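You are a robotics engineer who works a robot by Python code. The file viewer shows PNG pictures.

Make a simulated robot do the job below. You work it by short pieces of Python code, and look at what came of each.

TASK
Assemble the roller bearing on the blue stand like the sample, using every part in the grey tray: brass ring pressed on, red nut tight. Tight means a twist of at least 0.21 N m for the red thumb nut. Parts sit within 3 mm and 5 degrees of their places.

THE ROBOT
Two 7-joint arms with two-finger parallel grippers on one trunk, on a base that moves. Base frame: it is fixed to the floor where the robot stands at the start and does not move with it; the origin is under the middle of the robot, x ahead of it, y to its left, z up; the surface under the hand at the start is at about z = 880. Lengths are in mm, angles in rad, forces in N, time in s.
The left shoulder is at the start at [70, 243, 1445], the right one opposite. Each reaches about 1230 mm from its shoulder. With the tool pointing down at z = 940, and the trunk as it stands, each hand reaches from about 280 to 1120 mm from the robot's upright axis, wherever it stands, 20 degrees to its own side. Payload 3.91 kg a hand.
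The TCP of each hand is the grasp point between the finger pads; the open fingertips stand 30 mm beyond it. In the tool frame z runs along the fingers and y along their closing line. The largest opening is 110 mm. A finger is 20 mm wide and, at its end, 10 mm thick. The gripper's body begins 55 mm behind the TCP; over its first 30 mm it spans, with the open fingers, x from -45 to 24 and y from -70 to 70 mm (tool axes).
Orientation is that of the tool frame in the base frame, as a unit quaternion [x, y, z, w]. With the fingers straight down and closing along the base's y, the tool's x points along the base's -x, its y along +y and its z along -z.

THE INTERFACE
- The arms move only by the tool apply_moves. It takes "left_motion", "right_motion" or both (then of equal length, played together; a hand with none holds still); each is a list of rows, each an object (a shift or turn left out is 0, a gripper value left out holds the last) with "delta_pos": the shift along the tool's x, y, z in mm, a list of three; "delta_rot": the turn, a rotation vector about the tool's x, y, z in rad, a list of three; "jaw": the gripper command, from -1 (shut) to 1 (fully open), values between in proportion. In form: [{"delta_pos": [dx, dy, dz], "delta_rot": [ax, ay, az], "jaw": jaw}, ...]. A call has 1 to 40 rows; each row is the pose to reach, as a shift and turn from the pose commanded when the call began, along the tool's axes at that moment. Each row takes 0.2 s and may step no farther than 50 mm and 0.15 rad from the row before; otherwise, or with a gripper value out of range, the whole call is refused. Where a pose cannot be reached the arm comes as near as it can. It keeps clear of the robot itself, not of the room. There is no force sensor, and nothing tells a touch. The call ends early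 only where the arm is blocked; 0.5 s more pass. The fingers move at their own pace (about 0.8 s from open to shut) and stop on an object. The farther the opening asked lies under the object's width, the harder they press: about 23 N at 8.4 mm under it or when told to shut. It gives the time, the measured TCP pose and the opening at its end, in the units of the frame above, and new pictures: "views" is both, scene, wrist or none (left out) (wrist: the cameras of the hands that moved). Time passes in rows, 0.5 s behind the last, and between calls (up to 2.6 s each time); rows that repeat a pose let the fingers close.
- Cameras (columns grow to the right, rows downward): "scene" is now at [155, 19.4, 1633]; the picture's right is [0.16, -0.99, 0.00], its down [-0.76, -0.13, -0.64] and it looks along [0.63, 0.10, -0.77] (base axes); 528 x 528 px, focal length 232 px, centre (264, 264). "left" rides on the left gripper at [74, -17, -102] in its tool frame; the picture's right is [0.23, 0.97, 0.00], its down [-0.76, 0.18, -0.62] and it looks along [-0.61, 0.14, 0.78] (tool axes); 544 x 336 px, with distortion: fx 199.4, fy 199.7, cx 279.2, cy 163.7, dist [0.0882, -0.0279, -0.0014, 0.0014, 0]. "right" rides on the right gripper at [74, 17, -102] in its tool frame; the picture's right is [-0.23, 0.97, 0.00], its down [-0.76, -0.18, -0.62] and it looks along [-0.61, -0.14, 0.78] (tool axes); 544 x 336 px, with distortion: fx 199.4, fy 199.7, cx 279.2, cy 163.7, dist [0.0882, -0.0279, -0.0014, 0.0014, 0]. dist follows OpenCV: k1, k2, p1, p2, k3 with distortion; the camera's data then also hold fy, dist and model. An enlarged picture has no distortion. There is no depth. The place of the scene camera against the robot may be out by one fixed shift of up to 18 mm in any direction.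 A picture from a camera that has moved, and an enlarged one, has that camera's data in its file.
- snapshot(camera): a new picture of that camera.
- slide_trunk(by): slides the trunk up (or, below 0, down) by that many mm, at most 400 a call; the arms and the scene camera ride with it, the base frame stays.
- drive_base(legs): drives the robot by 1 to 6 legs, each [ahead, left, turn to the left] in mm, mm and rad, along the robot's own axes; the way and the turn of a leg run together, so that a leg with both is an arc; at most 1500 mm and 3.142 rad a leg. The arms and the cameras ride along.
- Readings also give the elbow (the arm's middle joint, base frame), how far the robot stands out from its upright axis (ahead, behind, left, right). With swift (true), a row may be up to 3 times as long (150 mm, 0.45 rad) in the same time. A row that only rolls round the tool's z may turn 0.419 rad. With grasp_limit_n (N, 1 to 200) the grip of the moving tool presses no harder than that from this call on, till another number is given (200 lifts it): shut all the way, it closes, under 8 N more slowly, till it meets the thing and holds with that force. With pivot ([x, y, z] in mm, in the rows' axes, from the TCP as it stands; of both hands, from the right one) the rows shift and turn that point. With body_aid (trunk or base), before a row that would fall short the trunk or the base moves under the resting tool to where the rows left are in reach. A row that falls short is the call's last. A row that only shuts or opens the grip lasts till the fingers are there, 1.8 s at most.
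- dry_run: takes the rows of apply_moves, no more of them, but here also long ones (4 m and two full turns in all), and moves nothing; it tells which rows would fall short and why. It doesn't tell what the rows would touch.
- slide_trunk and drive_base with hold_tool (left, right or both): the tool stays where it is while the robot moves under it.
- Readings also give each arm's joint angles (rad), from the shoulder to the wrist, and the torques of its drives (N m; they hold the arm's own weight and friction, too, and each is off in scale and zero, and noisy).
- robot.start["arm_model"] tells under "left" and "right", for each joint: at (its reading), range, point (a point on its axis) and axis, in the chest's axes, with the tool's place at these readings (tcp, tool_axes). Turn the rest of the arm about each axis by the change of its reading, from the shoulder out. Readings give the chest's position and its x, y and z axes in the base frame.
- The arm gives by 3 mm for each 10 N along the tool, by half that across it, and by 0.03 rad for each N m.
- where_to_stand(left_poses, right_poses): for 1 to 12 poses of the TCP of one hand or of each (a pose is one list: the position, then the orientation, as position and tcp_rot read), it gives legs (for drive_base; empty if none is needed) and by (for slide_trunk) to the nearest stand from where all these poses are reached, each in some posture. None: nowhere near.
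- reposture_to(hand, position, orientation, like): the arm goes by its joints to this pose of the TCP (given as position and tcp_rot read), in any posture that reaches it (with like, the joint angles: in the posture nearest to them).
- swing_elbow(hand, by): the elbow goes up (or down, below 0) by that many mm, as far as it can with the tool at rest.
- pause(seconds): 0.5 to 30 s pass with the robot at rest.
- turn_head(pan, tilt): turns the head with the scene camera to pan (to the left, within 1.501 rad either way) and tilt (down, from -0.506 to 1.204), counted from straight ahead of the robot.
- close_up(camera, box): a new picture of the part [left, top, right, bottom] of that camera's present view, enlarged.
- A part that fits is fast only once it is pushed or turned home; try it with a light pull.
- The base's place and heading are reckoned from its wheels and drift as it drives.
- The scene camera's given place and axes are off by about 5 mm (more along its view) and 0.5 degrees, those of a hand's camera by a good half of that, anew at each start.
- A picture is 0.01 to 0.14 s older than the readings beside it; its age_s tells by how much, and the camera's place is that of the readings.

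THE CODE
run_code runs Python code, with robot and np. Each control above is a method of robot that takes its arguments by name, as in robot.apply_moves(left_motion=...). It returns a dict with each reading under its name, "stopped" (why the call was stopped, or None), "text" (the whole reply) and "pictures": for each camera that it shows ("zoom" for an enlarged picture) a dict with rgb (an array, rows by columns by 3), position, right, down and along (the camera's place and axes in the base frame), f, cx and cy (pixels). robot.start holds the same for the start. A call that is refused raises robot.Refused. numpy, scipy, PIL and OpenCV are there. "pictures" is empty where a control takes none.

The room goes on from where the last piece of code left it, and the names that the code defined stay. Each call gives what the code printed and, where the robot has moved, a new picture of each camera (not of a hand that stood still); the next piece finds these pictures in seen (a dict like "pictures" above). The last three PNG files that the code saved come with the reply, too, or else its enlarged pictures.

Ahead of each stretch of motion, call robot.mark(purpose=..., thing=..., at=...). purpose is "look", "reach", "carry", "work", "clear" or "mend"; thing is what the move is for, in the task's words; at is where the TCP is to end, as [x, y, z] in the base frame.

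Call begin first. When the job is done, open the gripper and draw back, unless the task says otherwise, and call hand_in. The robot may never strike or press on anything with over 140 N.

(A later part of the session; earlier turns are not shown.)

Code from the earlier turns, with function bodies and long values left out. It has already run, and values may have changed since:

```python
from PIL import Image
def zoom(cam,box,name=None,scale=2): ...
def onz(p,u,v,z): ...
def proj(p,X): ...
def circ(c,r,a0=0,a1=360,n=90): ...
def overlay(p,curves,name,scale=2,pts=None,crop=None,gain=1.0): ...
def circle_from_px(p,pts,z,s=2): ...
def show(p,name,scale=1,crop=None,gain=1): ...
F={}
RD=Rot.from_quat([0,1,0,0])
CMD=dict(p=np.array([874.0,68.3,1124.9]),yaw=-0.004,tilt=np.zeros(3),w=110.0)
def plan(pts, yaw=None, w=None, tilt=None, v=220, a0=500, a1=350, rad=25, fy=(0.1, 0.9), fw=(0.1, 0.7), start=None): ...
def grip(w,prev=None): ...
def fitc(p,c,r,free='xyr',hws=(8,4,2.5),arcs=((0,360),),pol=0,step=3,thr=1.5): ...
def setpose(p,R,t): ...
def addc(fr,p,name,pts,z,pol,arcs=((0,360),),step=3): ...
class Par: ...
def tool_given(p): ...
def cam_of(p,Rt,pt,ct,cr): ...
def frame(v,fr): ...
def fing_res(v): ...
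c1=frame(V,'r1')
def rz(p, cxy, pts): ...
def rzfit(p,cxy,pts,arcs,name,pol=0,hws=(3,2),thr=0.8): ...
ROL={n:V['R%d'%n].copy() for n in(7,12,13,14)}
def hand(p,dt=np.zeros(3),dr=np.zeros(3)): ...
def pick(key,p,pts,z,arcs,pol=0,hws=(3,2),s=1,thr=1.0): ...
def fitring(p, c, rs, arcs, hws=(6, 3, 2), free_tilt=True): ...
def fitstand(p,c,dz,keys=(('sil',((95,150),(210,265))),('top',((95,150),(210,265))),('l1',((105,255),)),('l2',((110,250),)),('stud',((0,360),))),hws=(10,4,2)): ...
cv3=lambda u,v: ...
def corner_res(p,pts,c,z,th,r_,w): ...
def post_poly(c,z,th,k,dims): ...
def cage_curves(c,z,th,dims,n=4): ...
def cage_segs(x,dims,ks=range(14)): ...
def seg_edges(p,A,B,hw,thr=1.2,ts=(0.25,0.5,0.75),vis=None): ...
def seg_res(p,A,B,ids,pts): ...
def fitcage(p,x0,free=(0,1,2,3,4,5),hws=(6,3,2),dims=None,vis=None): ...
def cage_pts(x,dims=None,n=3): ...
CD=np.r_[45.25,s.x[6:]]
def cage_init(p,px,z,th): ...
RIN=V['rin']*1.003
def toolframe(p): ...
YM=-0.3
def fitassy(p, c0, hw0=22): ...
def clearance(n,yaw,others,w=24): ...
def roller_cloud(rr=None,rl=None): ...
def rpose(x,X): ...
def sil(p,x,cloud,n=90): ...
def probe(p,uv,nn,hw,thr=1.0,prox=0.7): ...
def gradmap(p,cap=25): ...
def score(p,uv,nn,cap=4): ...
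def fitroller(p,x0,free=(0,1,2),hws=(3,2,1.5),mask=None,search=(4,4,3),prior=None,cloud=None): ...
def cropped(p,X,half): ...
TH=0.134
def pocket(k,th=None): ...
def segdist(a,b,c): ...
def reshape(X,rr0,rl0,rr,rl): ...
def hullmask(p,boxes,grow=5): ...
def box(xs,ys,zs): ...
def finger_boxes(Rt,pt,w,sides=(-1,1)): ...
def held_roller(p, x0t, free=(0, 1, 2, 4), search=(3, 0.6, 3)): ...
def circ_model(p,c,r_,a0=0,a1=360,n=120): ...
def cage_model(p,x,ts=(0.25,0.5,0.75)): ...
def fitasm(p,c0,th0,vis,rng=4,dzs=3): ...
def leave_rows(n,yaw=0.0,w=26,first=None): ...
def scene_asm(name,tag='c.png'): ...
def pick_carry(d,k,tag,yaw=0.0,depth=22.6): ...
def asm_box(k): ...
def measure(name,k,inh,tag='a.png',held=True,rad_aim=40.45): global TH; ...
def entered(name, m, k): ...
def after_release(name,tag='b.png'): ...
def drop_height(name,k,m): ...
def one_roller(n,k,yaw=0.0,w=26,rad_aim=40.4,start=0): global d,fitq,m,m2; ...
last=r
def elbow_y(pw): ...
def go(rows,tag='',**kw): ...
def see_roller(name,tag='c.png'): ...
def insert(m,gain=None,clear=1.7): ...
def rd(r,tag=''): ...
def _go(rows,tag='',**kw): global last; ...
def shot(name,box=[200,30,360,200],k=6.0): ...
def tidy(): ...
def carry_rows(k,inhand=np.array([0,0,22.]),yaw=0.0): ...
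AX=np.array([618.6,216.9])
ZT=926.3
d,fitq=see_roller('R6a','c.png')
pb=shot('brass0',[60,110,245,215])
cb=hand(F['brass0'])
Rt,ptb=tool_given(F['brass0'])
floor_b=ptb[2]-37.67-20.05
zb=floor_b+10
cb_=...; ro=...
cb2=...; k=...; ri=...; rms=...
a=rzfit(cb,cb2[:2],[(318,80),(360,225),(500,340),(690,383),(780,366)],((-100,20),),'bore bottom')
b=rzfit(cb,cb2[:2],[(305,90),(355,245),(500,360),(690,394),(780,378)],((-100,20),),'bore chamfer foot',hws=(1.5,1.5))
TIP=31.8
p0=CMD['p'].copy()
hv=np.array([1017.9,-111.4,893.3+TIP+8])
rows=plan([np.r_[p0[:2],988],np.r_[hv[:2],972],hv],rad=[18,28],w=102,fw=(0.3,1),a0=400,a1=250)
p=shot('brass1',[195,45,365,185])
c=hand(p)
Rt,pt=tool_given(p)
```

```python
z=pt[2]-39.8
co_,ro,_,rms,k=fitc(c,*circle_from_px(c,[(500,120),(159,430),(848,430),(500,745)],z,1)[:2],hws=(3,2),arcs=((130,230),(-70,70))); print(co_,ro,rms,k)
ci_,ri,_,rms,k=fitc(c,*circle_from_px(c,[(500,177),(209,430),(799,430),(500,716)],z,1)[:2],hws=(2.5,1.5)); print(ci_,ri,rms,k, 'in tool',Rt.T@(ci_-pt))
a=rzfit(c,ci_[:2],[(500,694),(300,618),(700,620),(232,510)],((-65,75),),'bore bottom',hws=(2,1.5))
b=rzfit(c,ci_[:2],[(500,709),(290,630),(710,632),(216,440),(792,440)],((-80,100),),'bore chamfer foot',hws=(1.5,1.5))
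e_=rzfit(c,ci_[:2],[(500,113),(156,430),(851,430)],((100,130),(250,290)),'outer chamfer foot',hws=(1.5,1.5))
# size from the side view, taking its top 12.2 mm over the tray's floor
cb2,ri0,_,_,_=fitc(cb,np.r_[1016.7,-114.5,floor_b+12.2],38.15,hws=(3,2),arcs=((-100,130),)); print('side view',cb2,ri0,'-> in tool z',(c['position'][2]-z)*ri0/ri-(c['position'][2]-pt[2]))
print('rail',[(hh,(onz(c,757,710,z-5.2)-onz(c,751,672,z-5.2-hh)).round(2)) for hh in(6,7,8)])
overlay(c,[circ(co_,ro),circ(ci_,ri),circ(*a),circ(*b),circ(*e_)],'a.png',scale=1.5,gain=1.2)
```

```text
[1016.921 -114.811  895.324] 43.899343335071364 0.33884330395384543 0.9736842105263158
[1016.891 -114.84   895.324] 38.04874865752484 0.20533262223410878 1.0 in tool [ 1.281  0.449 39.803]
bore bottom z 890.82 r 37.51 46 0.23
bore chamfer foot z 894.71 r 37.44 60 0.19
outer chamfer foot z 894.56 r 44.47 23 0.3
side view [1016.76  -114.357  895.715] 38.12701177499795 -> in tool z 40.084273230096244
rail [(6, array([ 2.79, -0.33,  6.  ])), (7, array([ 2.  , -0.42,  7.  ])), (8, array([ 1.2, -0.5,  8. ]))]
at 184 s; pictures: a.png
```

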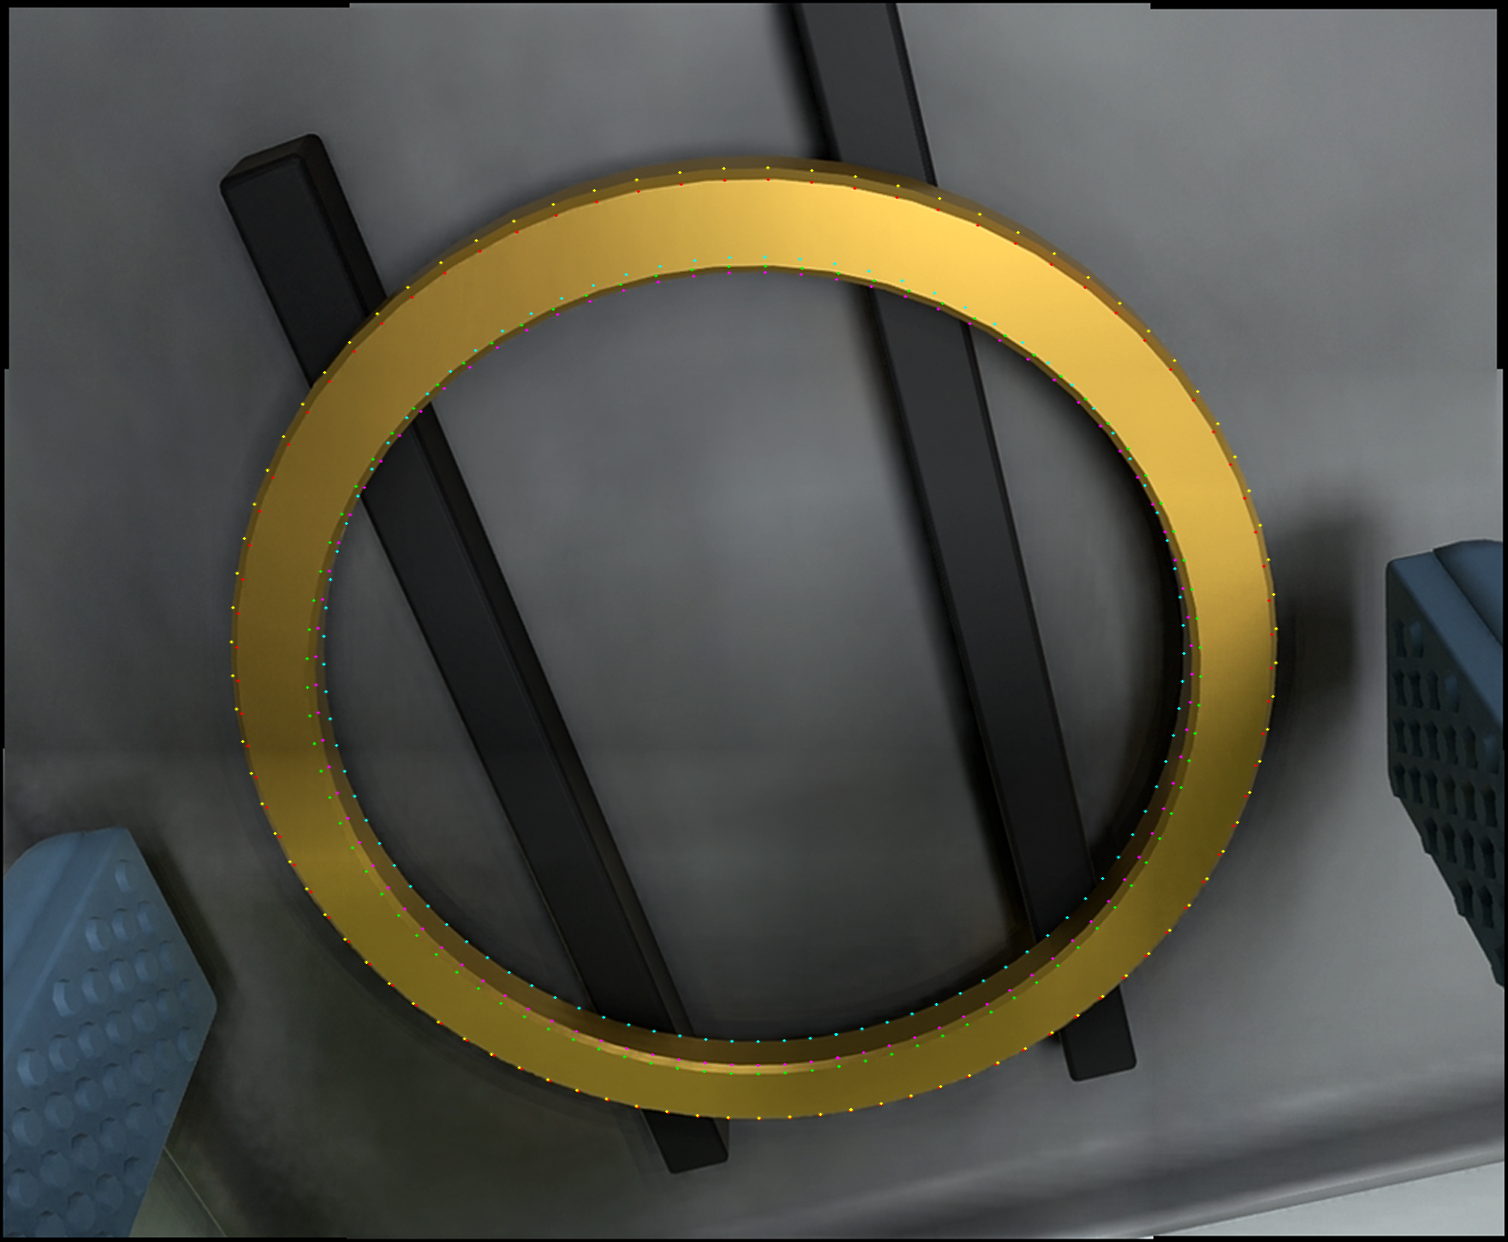

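```python
RBR=np.array([43.93,38.08])
g=CMD['p']+(ci_-pt)+[0,0.3,27.0]
rows=plan([g],a0=300,a1=150); rows+=grip(0,rows)
go(rows,'grip brass',grasp_limit_n=12)
p=shot('brass2',[195,60,365,190]); c=hand(p); Rt,pt=tool_given(p)
def findring(p,c0,rs,arcs,rng=3,dzs=3,**kw):
    ms=[circ_model(p,c0,r_,a0,a1,40) for r_ in rs for a0,a1 in arcs]; X=np.concatenate([q[0] for q in ms]); nn=np.concatenate([q[1] for q in ms])
    view=(c0-p['position'])/abs(c0[2]-p['position'][2])
    D=np.array([[dx,dy,0]-view*dz for dx in np.arange(-rng,rng+.01,.15) for dy in np.arange(-rng,rng+.01,.15) for dz in np.arange(-dzs,dzs+.01,0.5)])
    sc_=np.concatenate([score(p,proj(p,(X[None]+Dk[:,None]).reshape(-1,3)).reshape(len(Dk),-1,2),nn[None],cap=6) for Dk in np.array_split(D,12)])
    return fitring(p,c0+D[np.argmax(sc_)],rs,arcs,hws=(2.5,1.5),**kw)
xb,cv_,med,n=findring(c,pt+Rt@[0,YM,27],RBR,((115,245),(-65,65))); itb=Rt.T@(xb[:3]-pt); print(xb.round(3),med,n,'in tool',itb)
overlay(c,cv_,'b.png',scale=1,gain=1.2)
if 87.5<last['right_width']<90 and 25<itb[2]<28.8:
    g=CMD['p'].copy(); hv=np.r_[AX-RD.apply(itb)[:2],ZT+TIP+6]
    robot.mark(purpose='carry',thing='brass ring',at=[619,217,960])
    u=(g-hv)[:2]; u/=np.linalg.norm(u)
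    go(plan([g+[0,0,45],np.r_[hv[:2]+u*100,1006],np.r_[hv[:2],1006],hv],rad=[28,40,20],a0=300,a1=160),'brass over cage')
    p=shot('brass3',asm_box(0)); c=hand(p); Rt,pt=tool_given(p)
    xb,cv_,med,n=findring(c,pt+Rt@itb,RBR,((115,245),(-65,65)),rng=1,dzs=1.5); print(xb.round(3),med,n,'in tool',Rt.T@(xb[:3]-pt))
    overlay(c,cv_,'a.png',scale=1.2,gain=1.2)
```

```text
grip brass t 185.7 w 88.5 T [42.62, 1.55, 27.15, -5.99, 0.0, 0.15, 0.33] el [595.4, -305.5, 1331.4] J4 1.316 
[1016.527 -112.982  897.035    0.009    0.001] 0.20337080430839846 172 in tool [-0.705 -0.334 26.101]
brass over cage t 189.9 w 88.5 T [33.39, 1.22, 24.39, 0.3, -0.22, 0.12, 0.47] el [639.9, -240.7, 1365.6] J4 2.29 
[619.349 217.61  939.219   0.006   0.001] 0.2179477407937135 167 in tool [-0.739 -0.352 26.195]
at 190 s; pictures: scene, right, b.png, a.png
```

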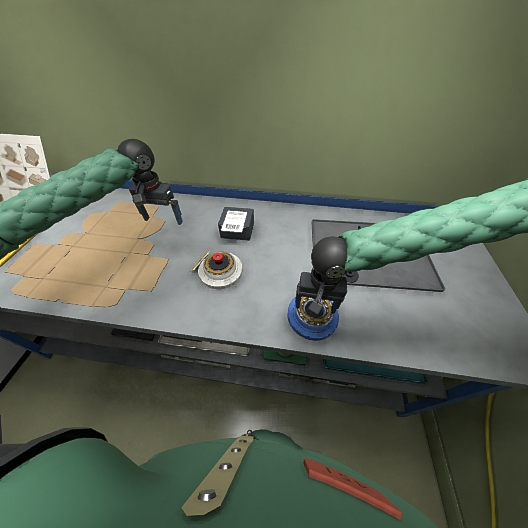

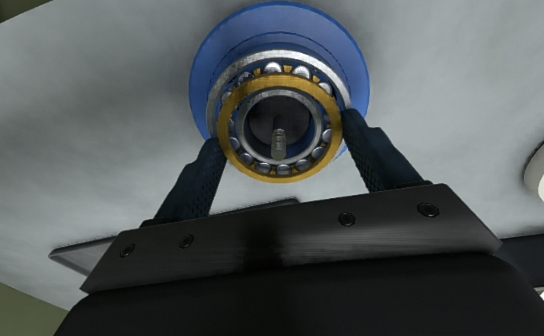

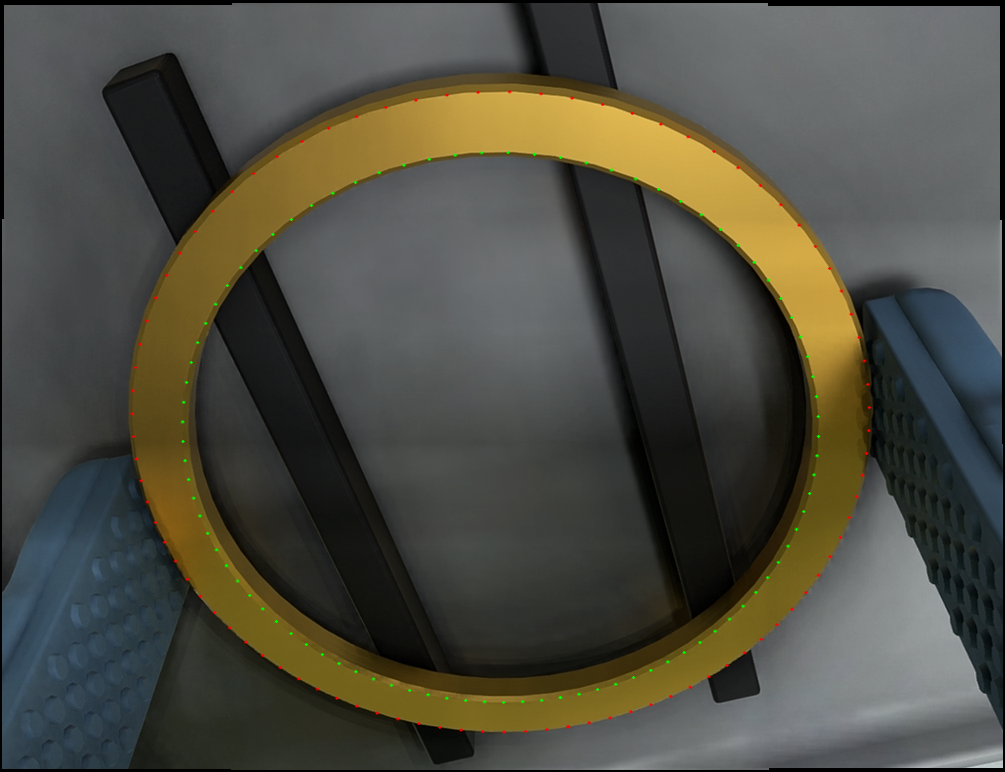

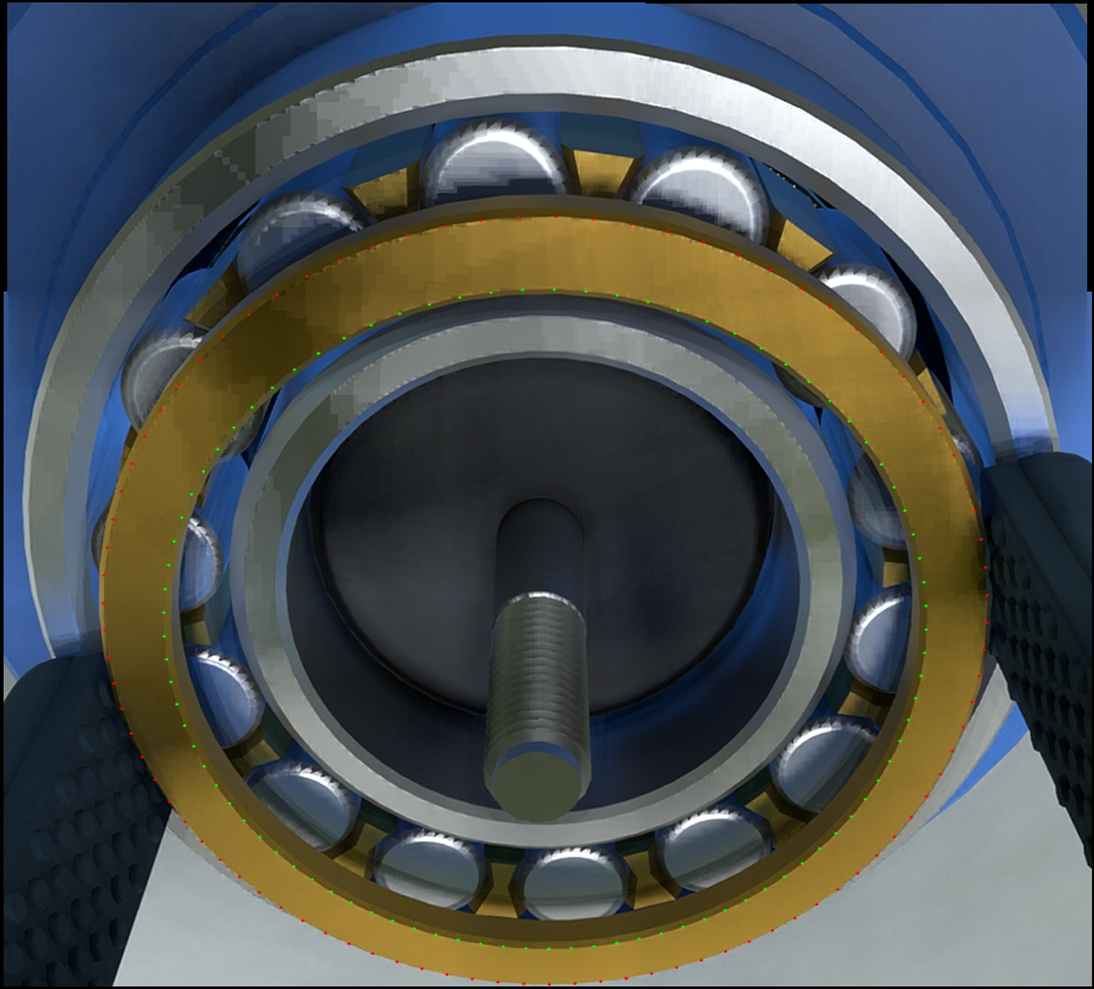

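```python
CGO=np.array([-0.3,-0.1])
def inner_of(p,c):
    Rt,pt=tool_given(p); x,cv2_,med,n=findring(c,np.r_[AX,ZT]-p['cmd']['p']+pt,RIN,((10,350),),rng=3.5,dzs=3,free_tilt=False); return x[:3],cv2_,med
ci,cr_,med=inner_of(p,c); ax=ci-pt+CMD['p']; rel=xb[:3]-ci; print('inner',ci,med,'axis cmd',ax,'brass rel',rel,'tcp over rings',pt[2]-ci[2])
overlay(c,cv_+cr_,'b.png',scale=1,gain=1.2)
if med<0.3 and np.linalg.norm(rel[:2])<3:
    dd=-(rel[:2]-CGO)+0.55*(AX-ax[:2]); dz=-(pt[2]-ci[2]-TIP-0.6)-0.4*(ax[2]-ZT); b=CMD['p'].copy()
    go([dict(CMD,p=b+np.r_[dd,dz*f_]) for f_ in(0.35,0.8,1)],'lower brass')
    p=shot('brass4',asm_box(0)); c=hand(p); Rt,pt=tool_given(p)
    xb,cv_,med,n=findring(c,pt+Rt@itb,RBR,((115,245),(-65,65)),rng=1,dzs=1.5); ci,cr_,med2=inner_of(p,c)
    print('brass',xb[3:].round(3),med,'in tool',Rt.T@(xb[:3]-pt),'inner',med2,'axis cmd',ci-pt+CMD['p'],'brass rel',xb[:3]-ci,'tcp over rings',pt[2]-ci[2])
    overlay(c,cv_+cr_,'a.png',scale=1.2,gain=1.2)
```

```text
inner [618.773 217.561 928.513] 0.13800709958265053 axis cmd [618.15  216.762 927.203] brass rel [ 0.576  0.049 10.706] tcp over rings 36.89683416378409
lower brass t 190.9 w 88.5 T [35.39, 1.87, 24.9, -0.91, -0.16, 0.07, 0.5] el [645.2, -242.7, 1367.0] J4 2.285 
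brass [ 0.008 -0.001] 0.21078858192654482 in tool [-0.713 -0.335 26.126] inner 0.17852269415925745 axis cmd [618.364 217.38  927.388] brass rel [-0.24  -0.647  5.734] tcp over rings 31.854099417166708
at 191 s; pictures: scene, right, b.png, a.png
```

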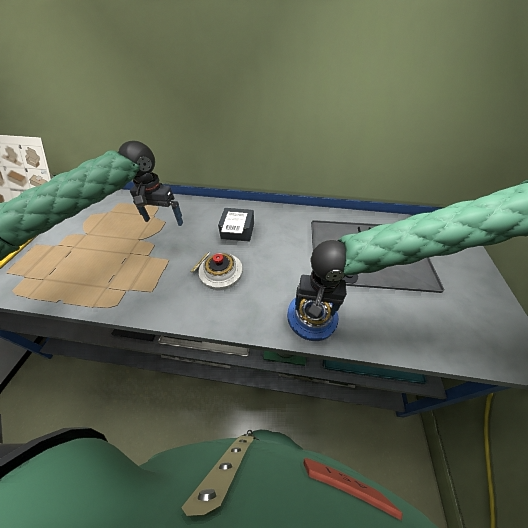

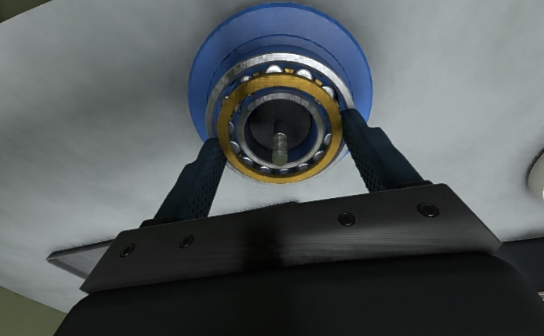

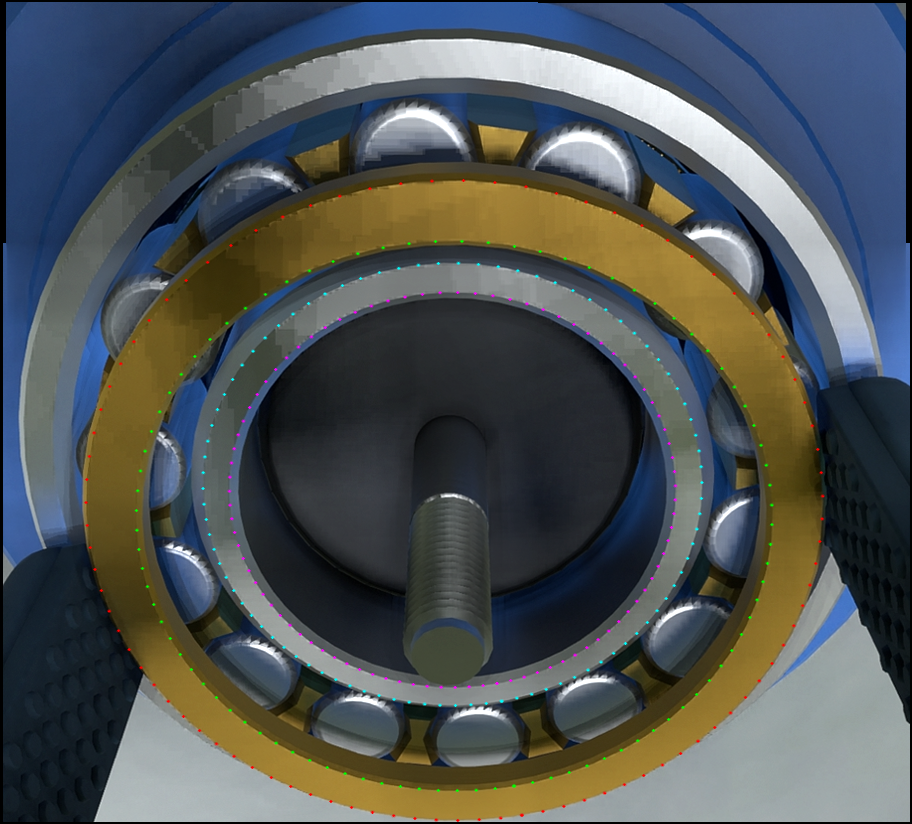

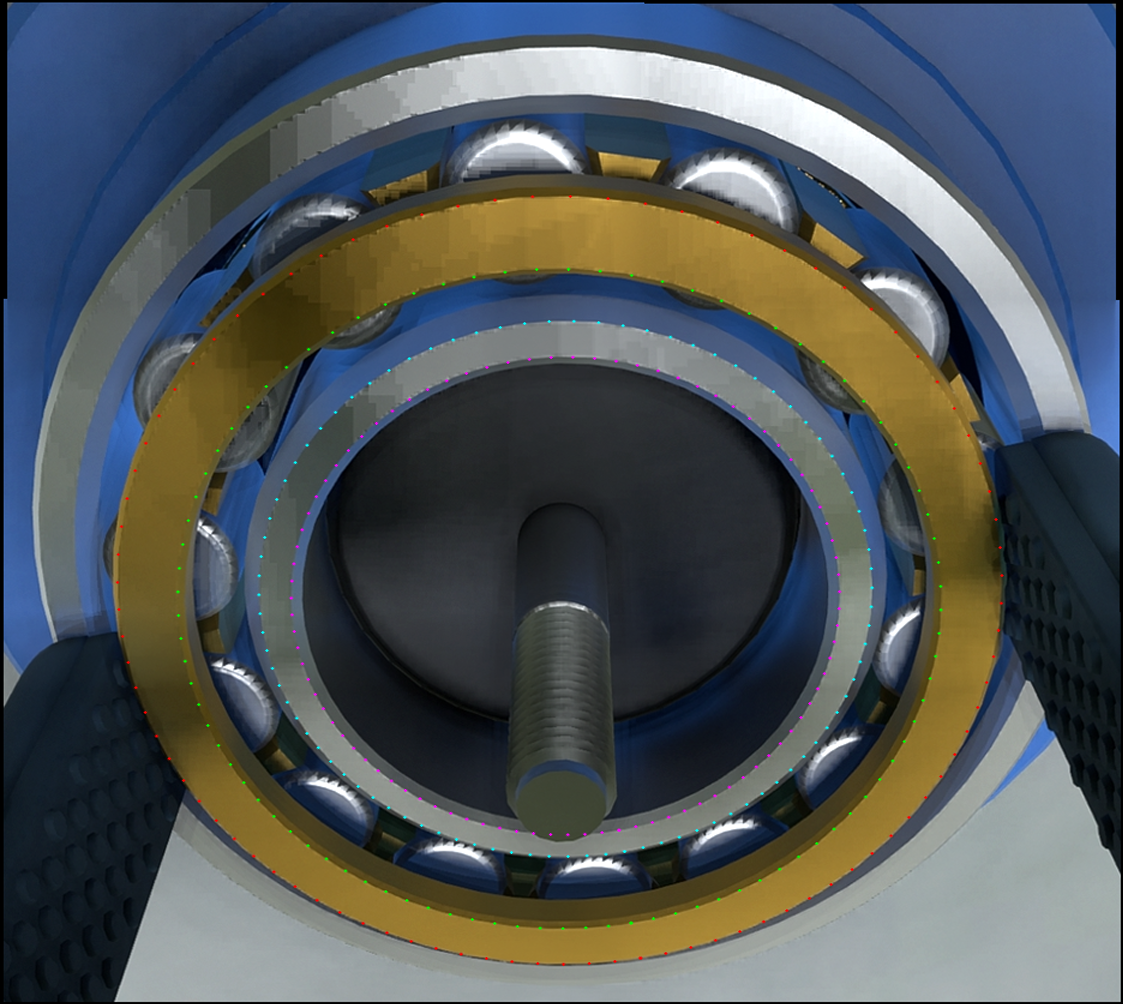

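```python
robot.mark(purpose='work',thing='brass ring',at=[619,217,960])
b=CMD['p'].copy(); e=np.r_[AX+CGO+[0,0.0],b[2]+8.5]
rows=grip(97); rows+=[dict(rows[-1],p=b+[0,0,5]),dict(rows[-1],p=e),dict(rows[-1],p=e,w=72)]
go(rows,'over brass',grasp_limit_n=200)
def brass_state(name,z0=3.2,tag='a.png',arcs=((125,235),(-50,50))):
    p=shot(name,asm_box(0)); c=hand(p); Rt,pt=tool_given(p)
    x,cr_,med2,n=findring(c,np.r_[AX,ZT]-p['cmd']['p']+pt+[0,0,brass_state.dz],RIN,((115,245),(-60,-12),(20,60)),rng=3.5,dzs=3,free_tilt=False); ci=x[:3]
    xb,cv_,med,n=findring(c,ci+[CGO[0],CGO[1],z0],RBR,arcs,rng=2,dzs=2.5)
    print(name,'brass rel',(xb[:3]-ci).round(2),'lean',xb[3:].round(3),round(med,2),'inner',round(med2,2),'axis cmd',(ci-pt+CMD['p']).round(2),'tcp over rings %.2f over brass %.2f'%(pt[2]-ci[2],pt[2]-xb[2]))
    overlay(c,cv_+cr_,tag,scale=1.2,gain=1.2); return c,ci,xb,pt
brass_state.dz=0
c,ci,xb,pt=brass_state('brass5')
```

```text
over brass t 192.7 w 72.4 T [33.43, 3.04, 25.01, -0.84, -0.16, 0.18, 0.25] el [641.4, -238.7, 1372.3] J4 2.288 
brass5 brass rel [-0.25 -0.54  4.18] lean [0.003 0.001] 0.18 inner 0.14 axis cmd [618.09 217.32 926.71] tcp over rings 41.04 over brass 36.86
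at 193 s; pictures: scene, right, a.png
```

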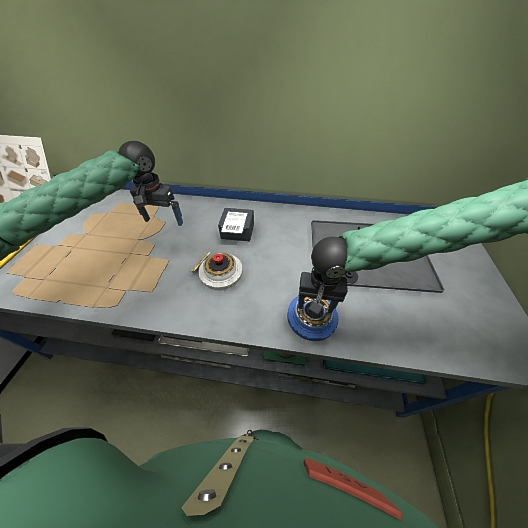

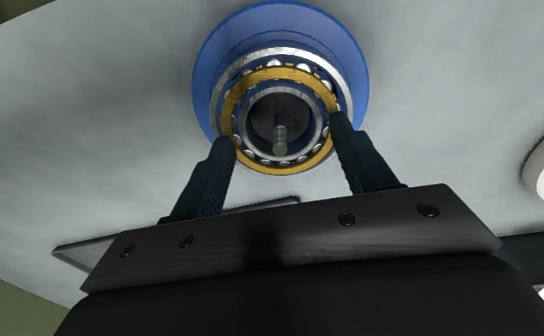

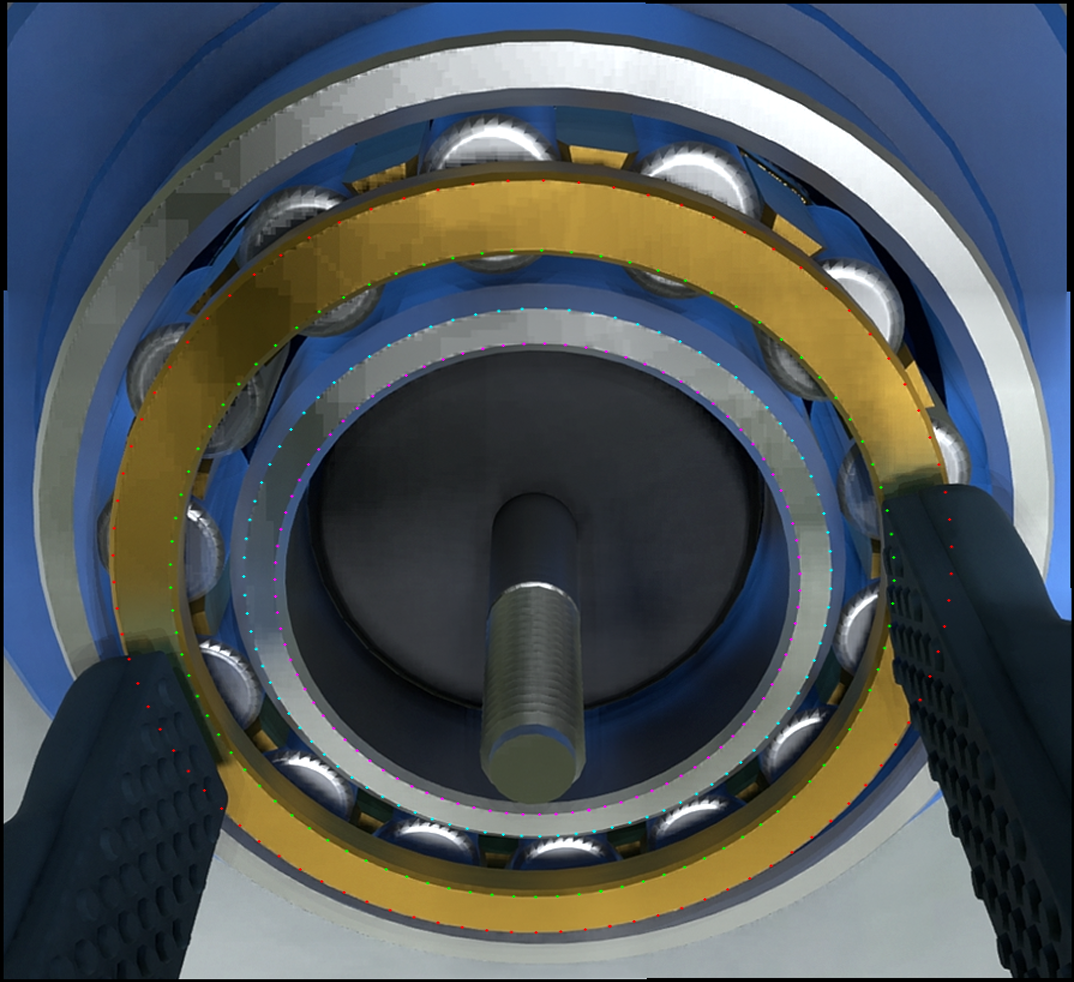

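```python
b=CMD['p'].copy(); ZB=b[2]-(pt[2]-xb[2]-TIP)   # commanded height at first touch
rows=[dict(CMD,p=np.r_[b[:2],z]) for z in(ZB+2,ZB-1,ZB-4,ZB-6.5,ZB-8,ZB-8)]
r=_go(rows,'press brass'); print(r['right_position'])
brass_state.dz=-7
c,ci,xb,pt=brass_state('brass6')
```

```text
press brass t 194.0 w 71.9 T [26.65, 0.05, 14.3, -2.13, 0.28, 0.44, 0.21] el [640.2, -241.7, 1366.8] J4 2.283 
[619.6, 215.0, 963.2]
brass6 brass rel [-0.18 -0.23  2.93] lean [ 0.002 -0.001] 0.19 inner 0.14 axis cmd [618.14 217.67 919.5 ] tcp over rings 35.18 over brass 32.25
at 194 s; pictures: scene, right, a.png
```

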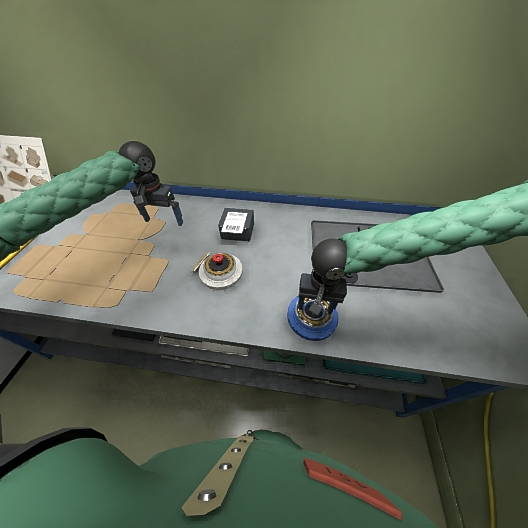

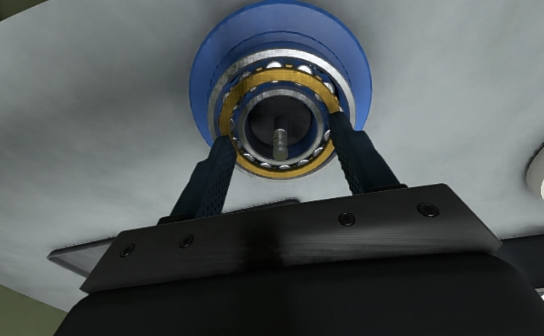

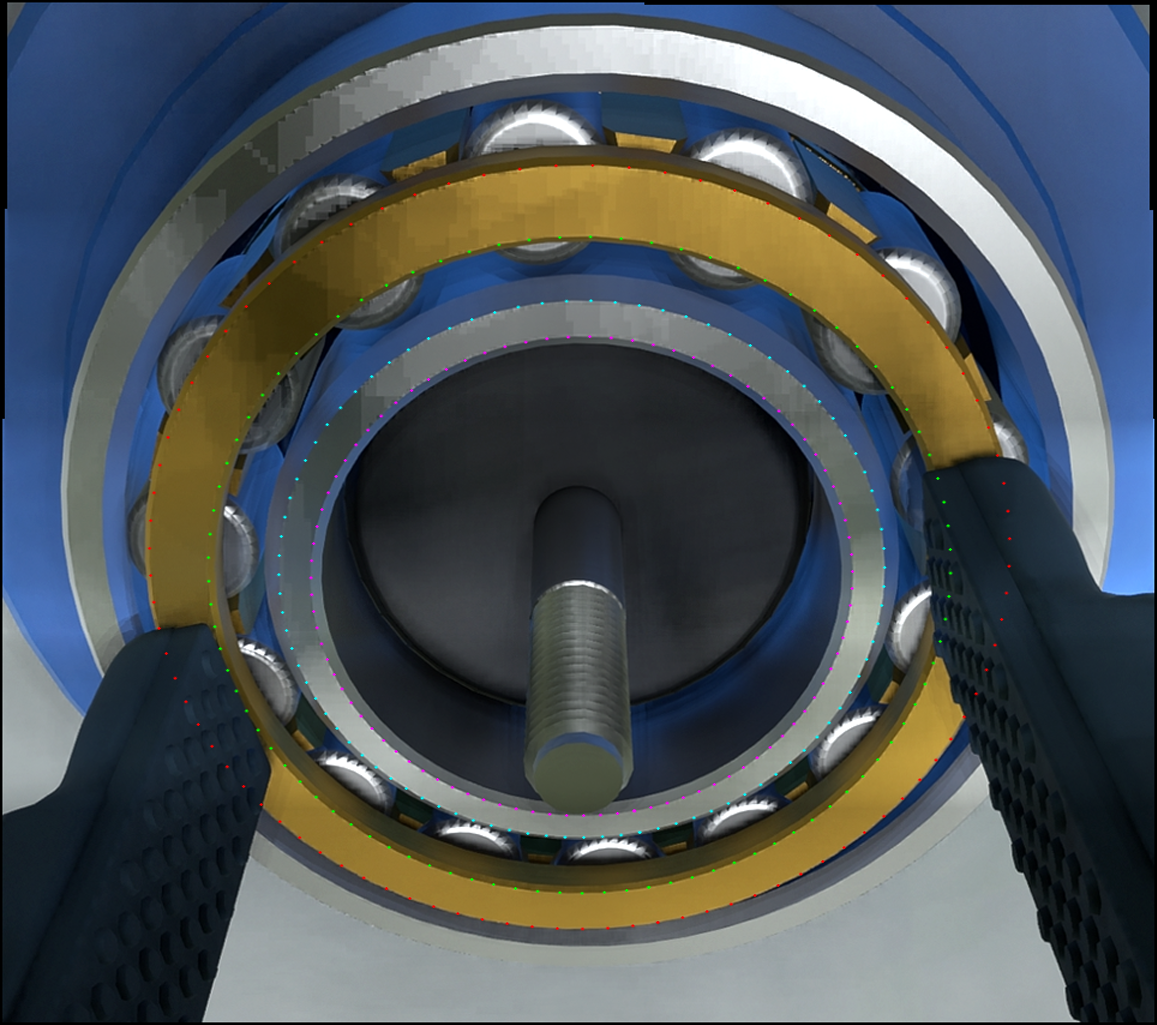

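```python
b=CMD['p'].copy()
rows=[dict(CMD,p=b+[0,0,z]) for z in(-2.5,-4,-4,2,9,11.5)]; rows+=[dict(rows[-1],w=97)]
r=_go(rows,'press and lift off')
brass_state.dz=0
c,ci,xb,pt=brass_state('brass7')
```

```text
press and lift off t 195.7 w 97.3 T [33.04, 0.64, 25.16, -2.27, 0.02, -0.16, 0.46] el [641.6, -240.9, 1373.1] J4 2.293 
brass7 brass rel [-0.19 -0.25  2.96] lean [ 0.001 -0.   ] 0.19 inner 0.12 axis cmd [618.14 218.06 925.77] tcp over rings 40.41 over brass 37.45
at 196 s; pictures: scene, right, a.png
```

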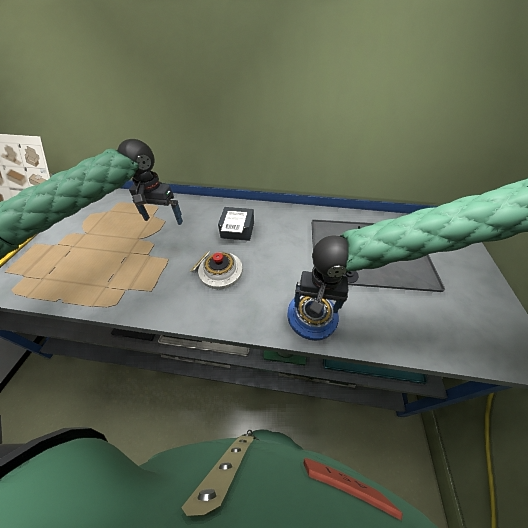

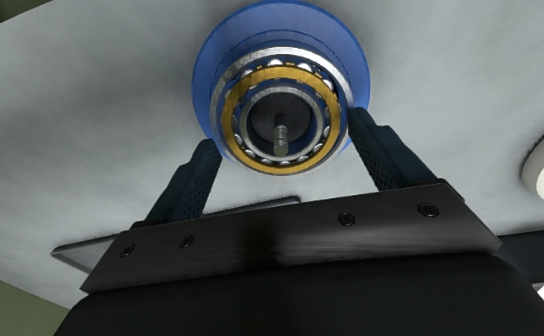

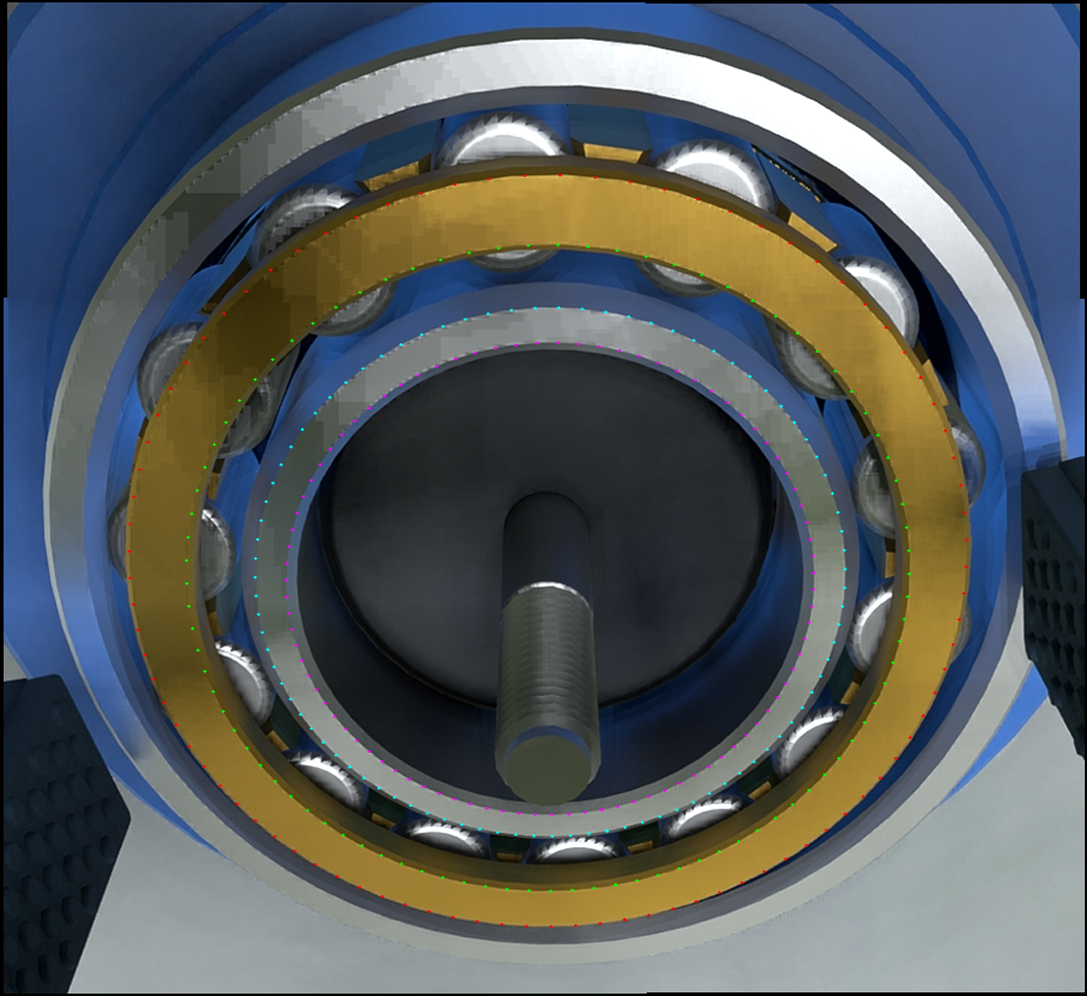

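```python
TIP=32.3; ref=(c,ci,xb)
b=CMD['p'].copy(); z=926.2+TIP+0.6; xy=np.array([618.2,217.6])
rows=[dict(CMD,p=np.r_[xy,z+3]),dict(CMD,p=np.r_[xy,z])]; rows+=grip(0,rows); rows+=[dict(rows[-1],p=np.r_[xy,z+1.5]),dict(rows[-1],p=np.r_[xy,z+3.2])]
go(rows,'pull brass',grasp_limit_n=12)
c,ci,xb,pt=brass_state('brass8',z0=4.5)
def posts_z(c,ci,xb):
    # height of the posts' outer top edges on the near side, which show beside the brass ring
    best=[]
    for dz in np.arange(-3,2.6,0.1):
        s=0
        for th in TH+np.arange(-0.03,0.031,0.005):
            A,B=cage_segs(np.r_[xb[:2],ci[2]+dz,th,0,0],CD,ks=(5,6,7,8)); A,B=A[::6],B[::6]
            t=proj(c,B)-proj(c,A); nn=np.stack([t[:,1],-t[:,0]],1); nn/=np.linalg.norm(nn,axis=1)[:,None]
            s=max(s,sum(score(c,proj(c,A+(B-A)*u),nn,cap=30) for u in(.2,.4,.6,.8)))
        best.append((s,dz))
    return max(best)[1]
ims=[]
for cc,ii,xx in(ref,(c,ci,xb)):
    q=cropped(cc,ii+[-41,0,0],200); overlay(q,[],'/tmp/t.png',scale=2,gain=1.3); ims.append(np.array(Image.open('/tmp/t.png'))[:640])
Image.fromarray(np.hstack(ims)).save('b.png')
```

```text
pull brass t 198.7 w 63.2 T [34.17, 1.18, 25.25, -0.86, 0.16, -0.1, 0.27] el [642.3, -236.3, 1367.4] J4 2.29 
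brass8 brass rel [-1.21 -0.15  4.3 ] lean [-0.004  0.003] 0.34 inner 0.44 axis cmd [619.07 216.78 924.24] tcp over rings 38.06 over brass 33.76
at 199 s; pictures: scene, right, a.png, t.png, b.png
```

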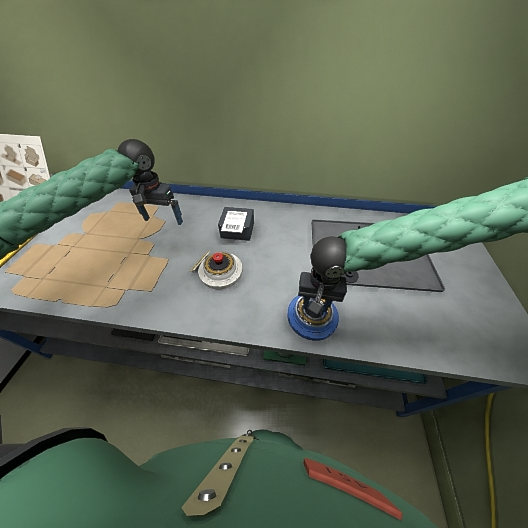

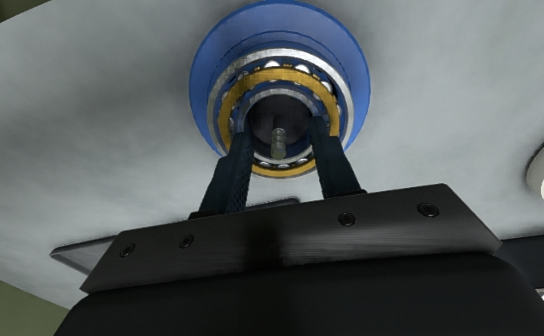

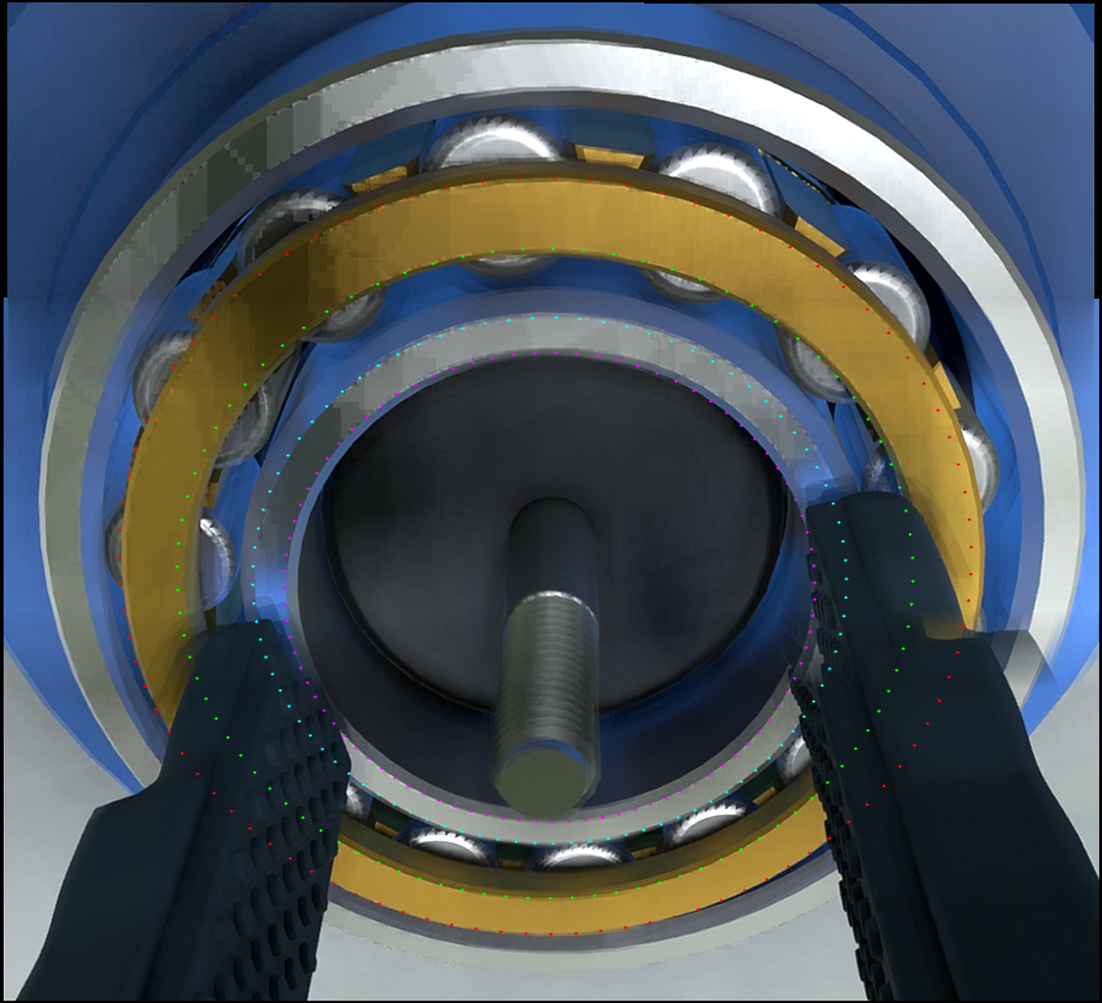

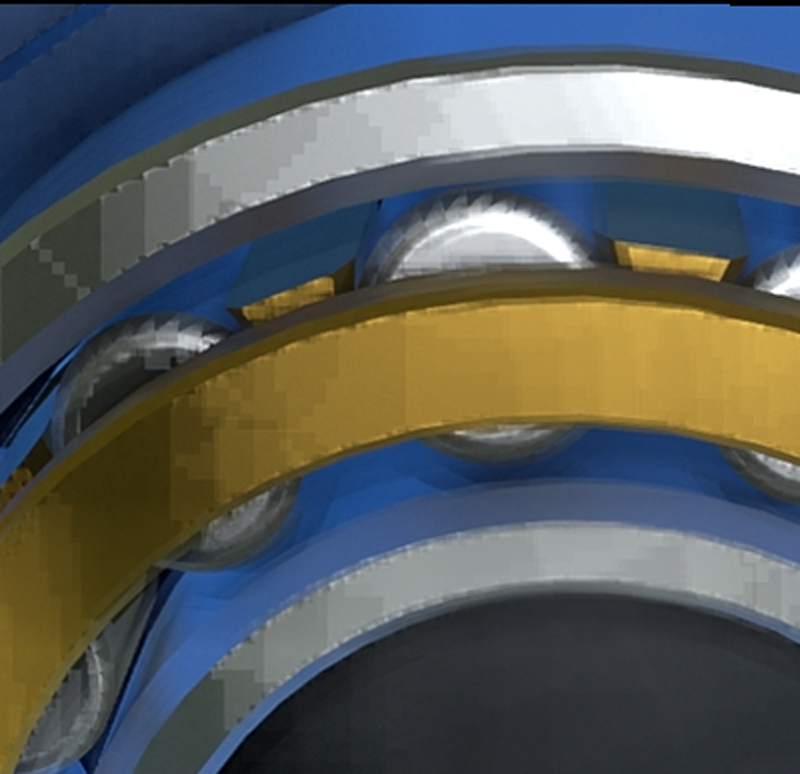

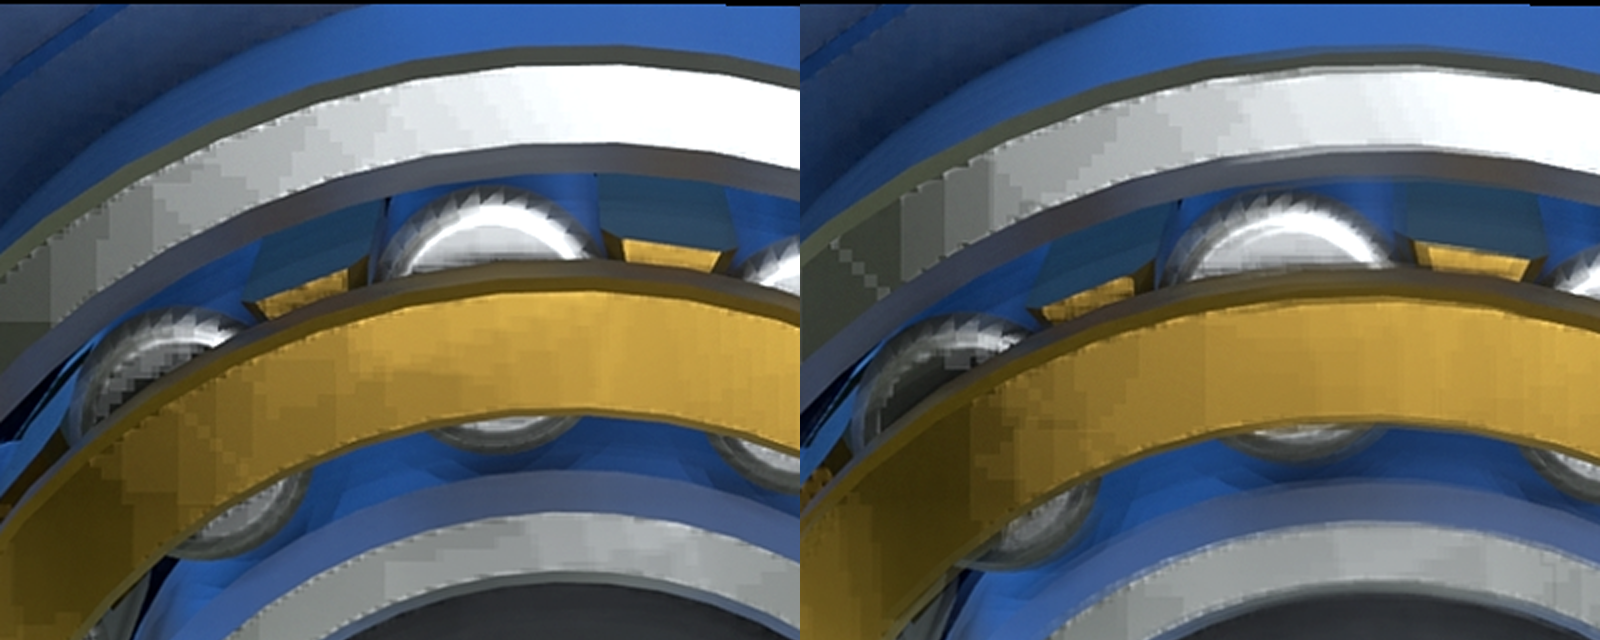

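```python
r=robot.snapshot(camera="right")
print(r['text'][:2500])
print(CMD)
from PIL import Image
Image.fromarray(r['pictures']['right']['rgb']).resize((1088,672),Image.LANCZOS).save('s_r.png')
z=robot.close_up(camera="scene",box=[285,270,345,330])
Image.fromarray(z['pictures']['zoom']['rgb']).save('s_z.png')
import inspect
```

```text
taken
{'p': array([618.2, 217.6, 962.3]), 'yaw': np.float64(0.0), 'tilt': array([ 0.   , -0.004,  0.   ]), 'w': 0}
at 201 s; pictures: s_r.png, s_z.png
```

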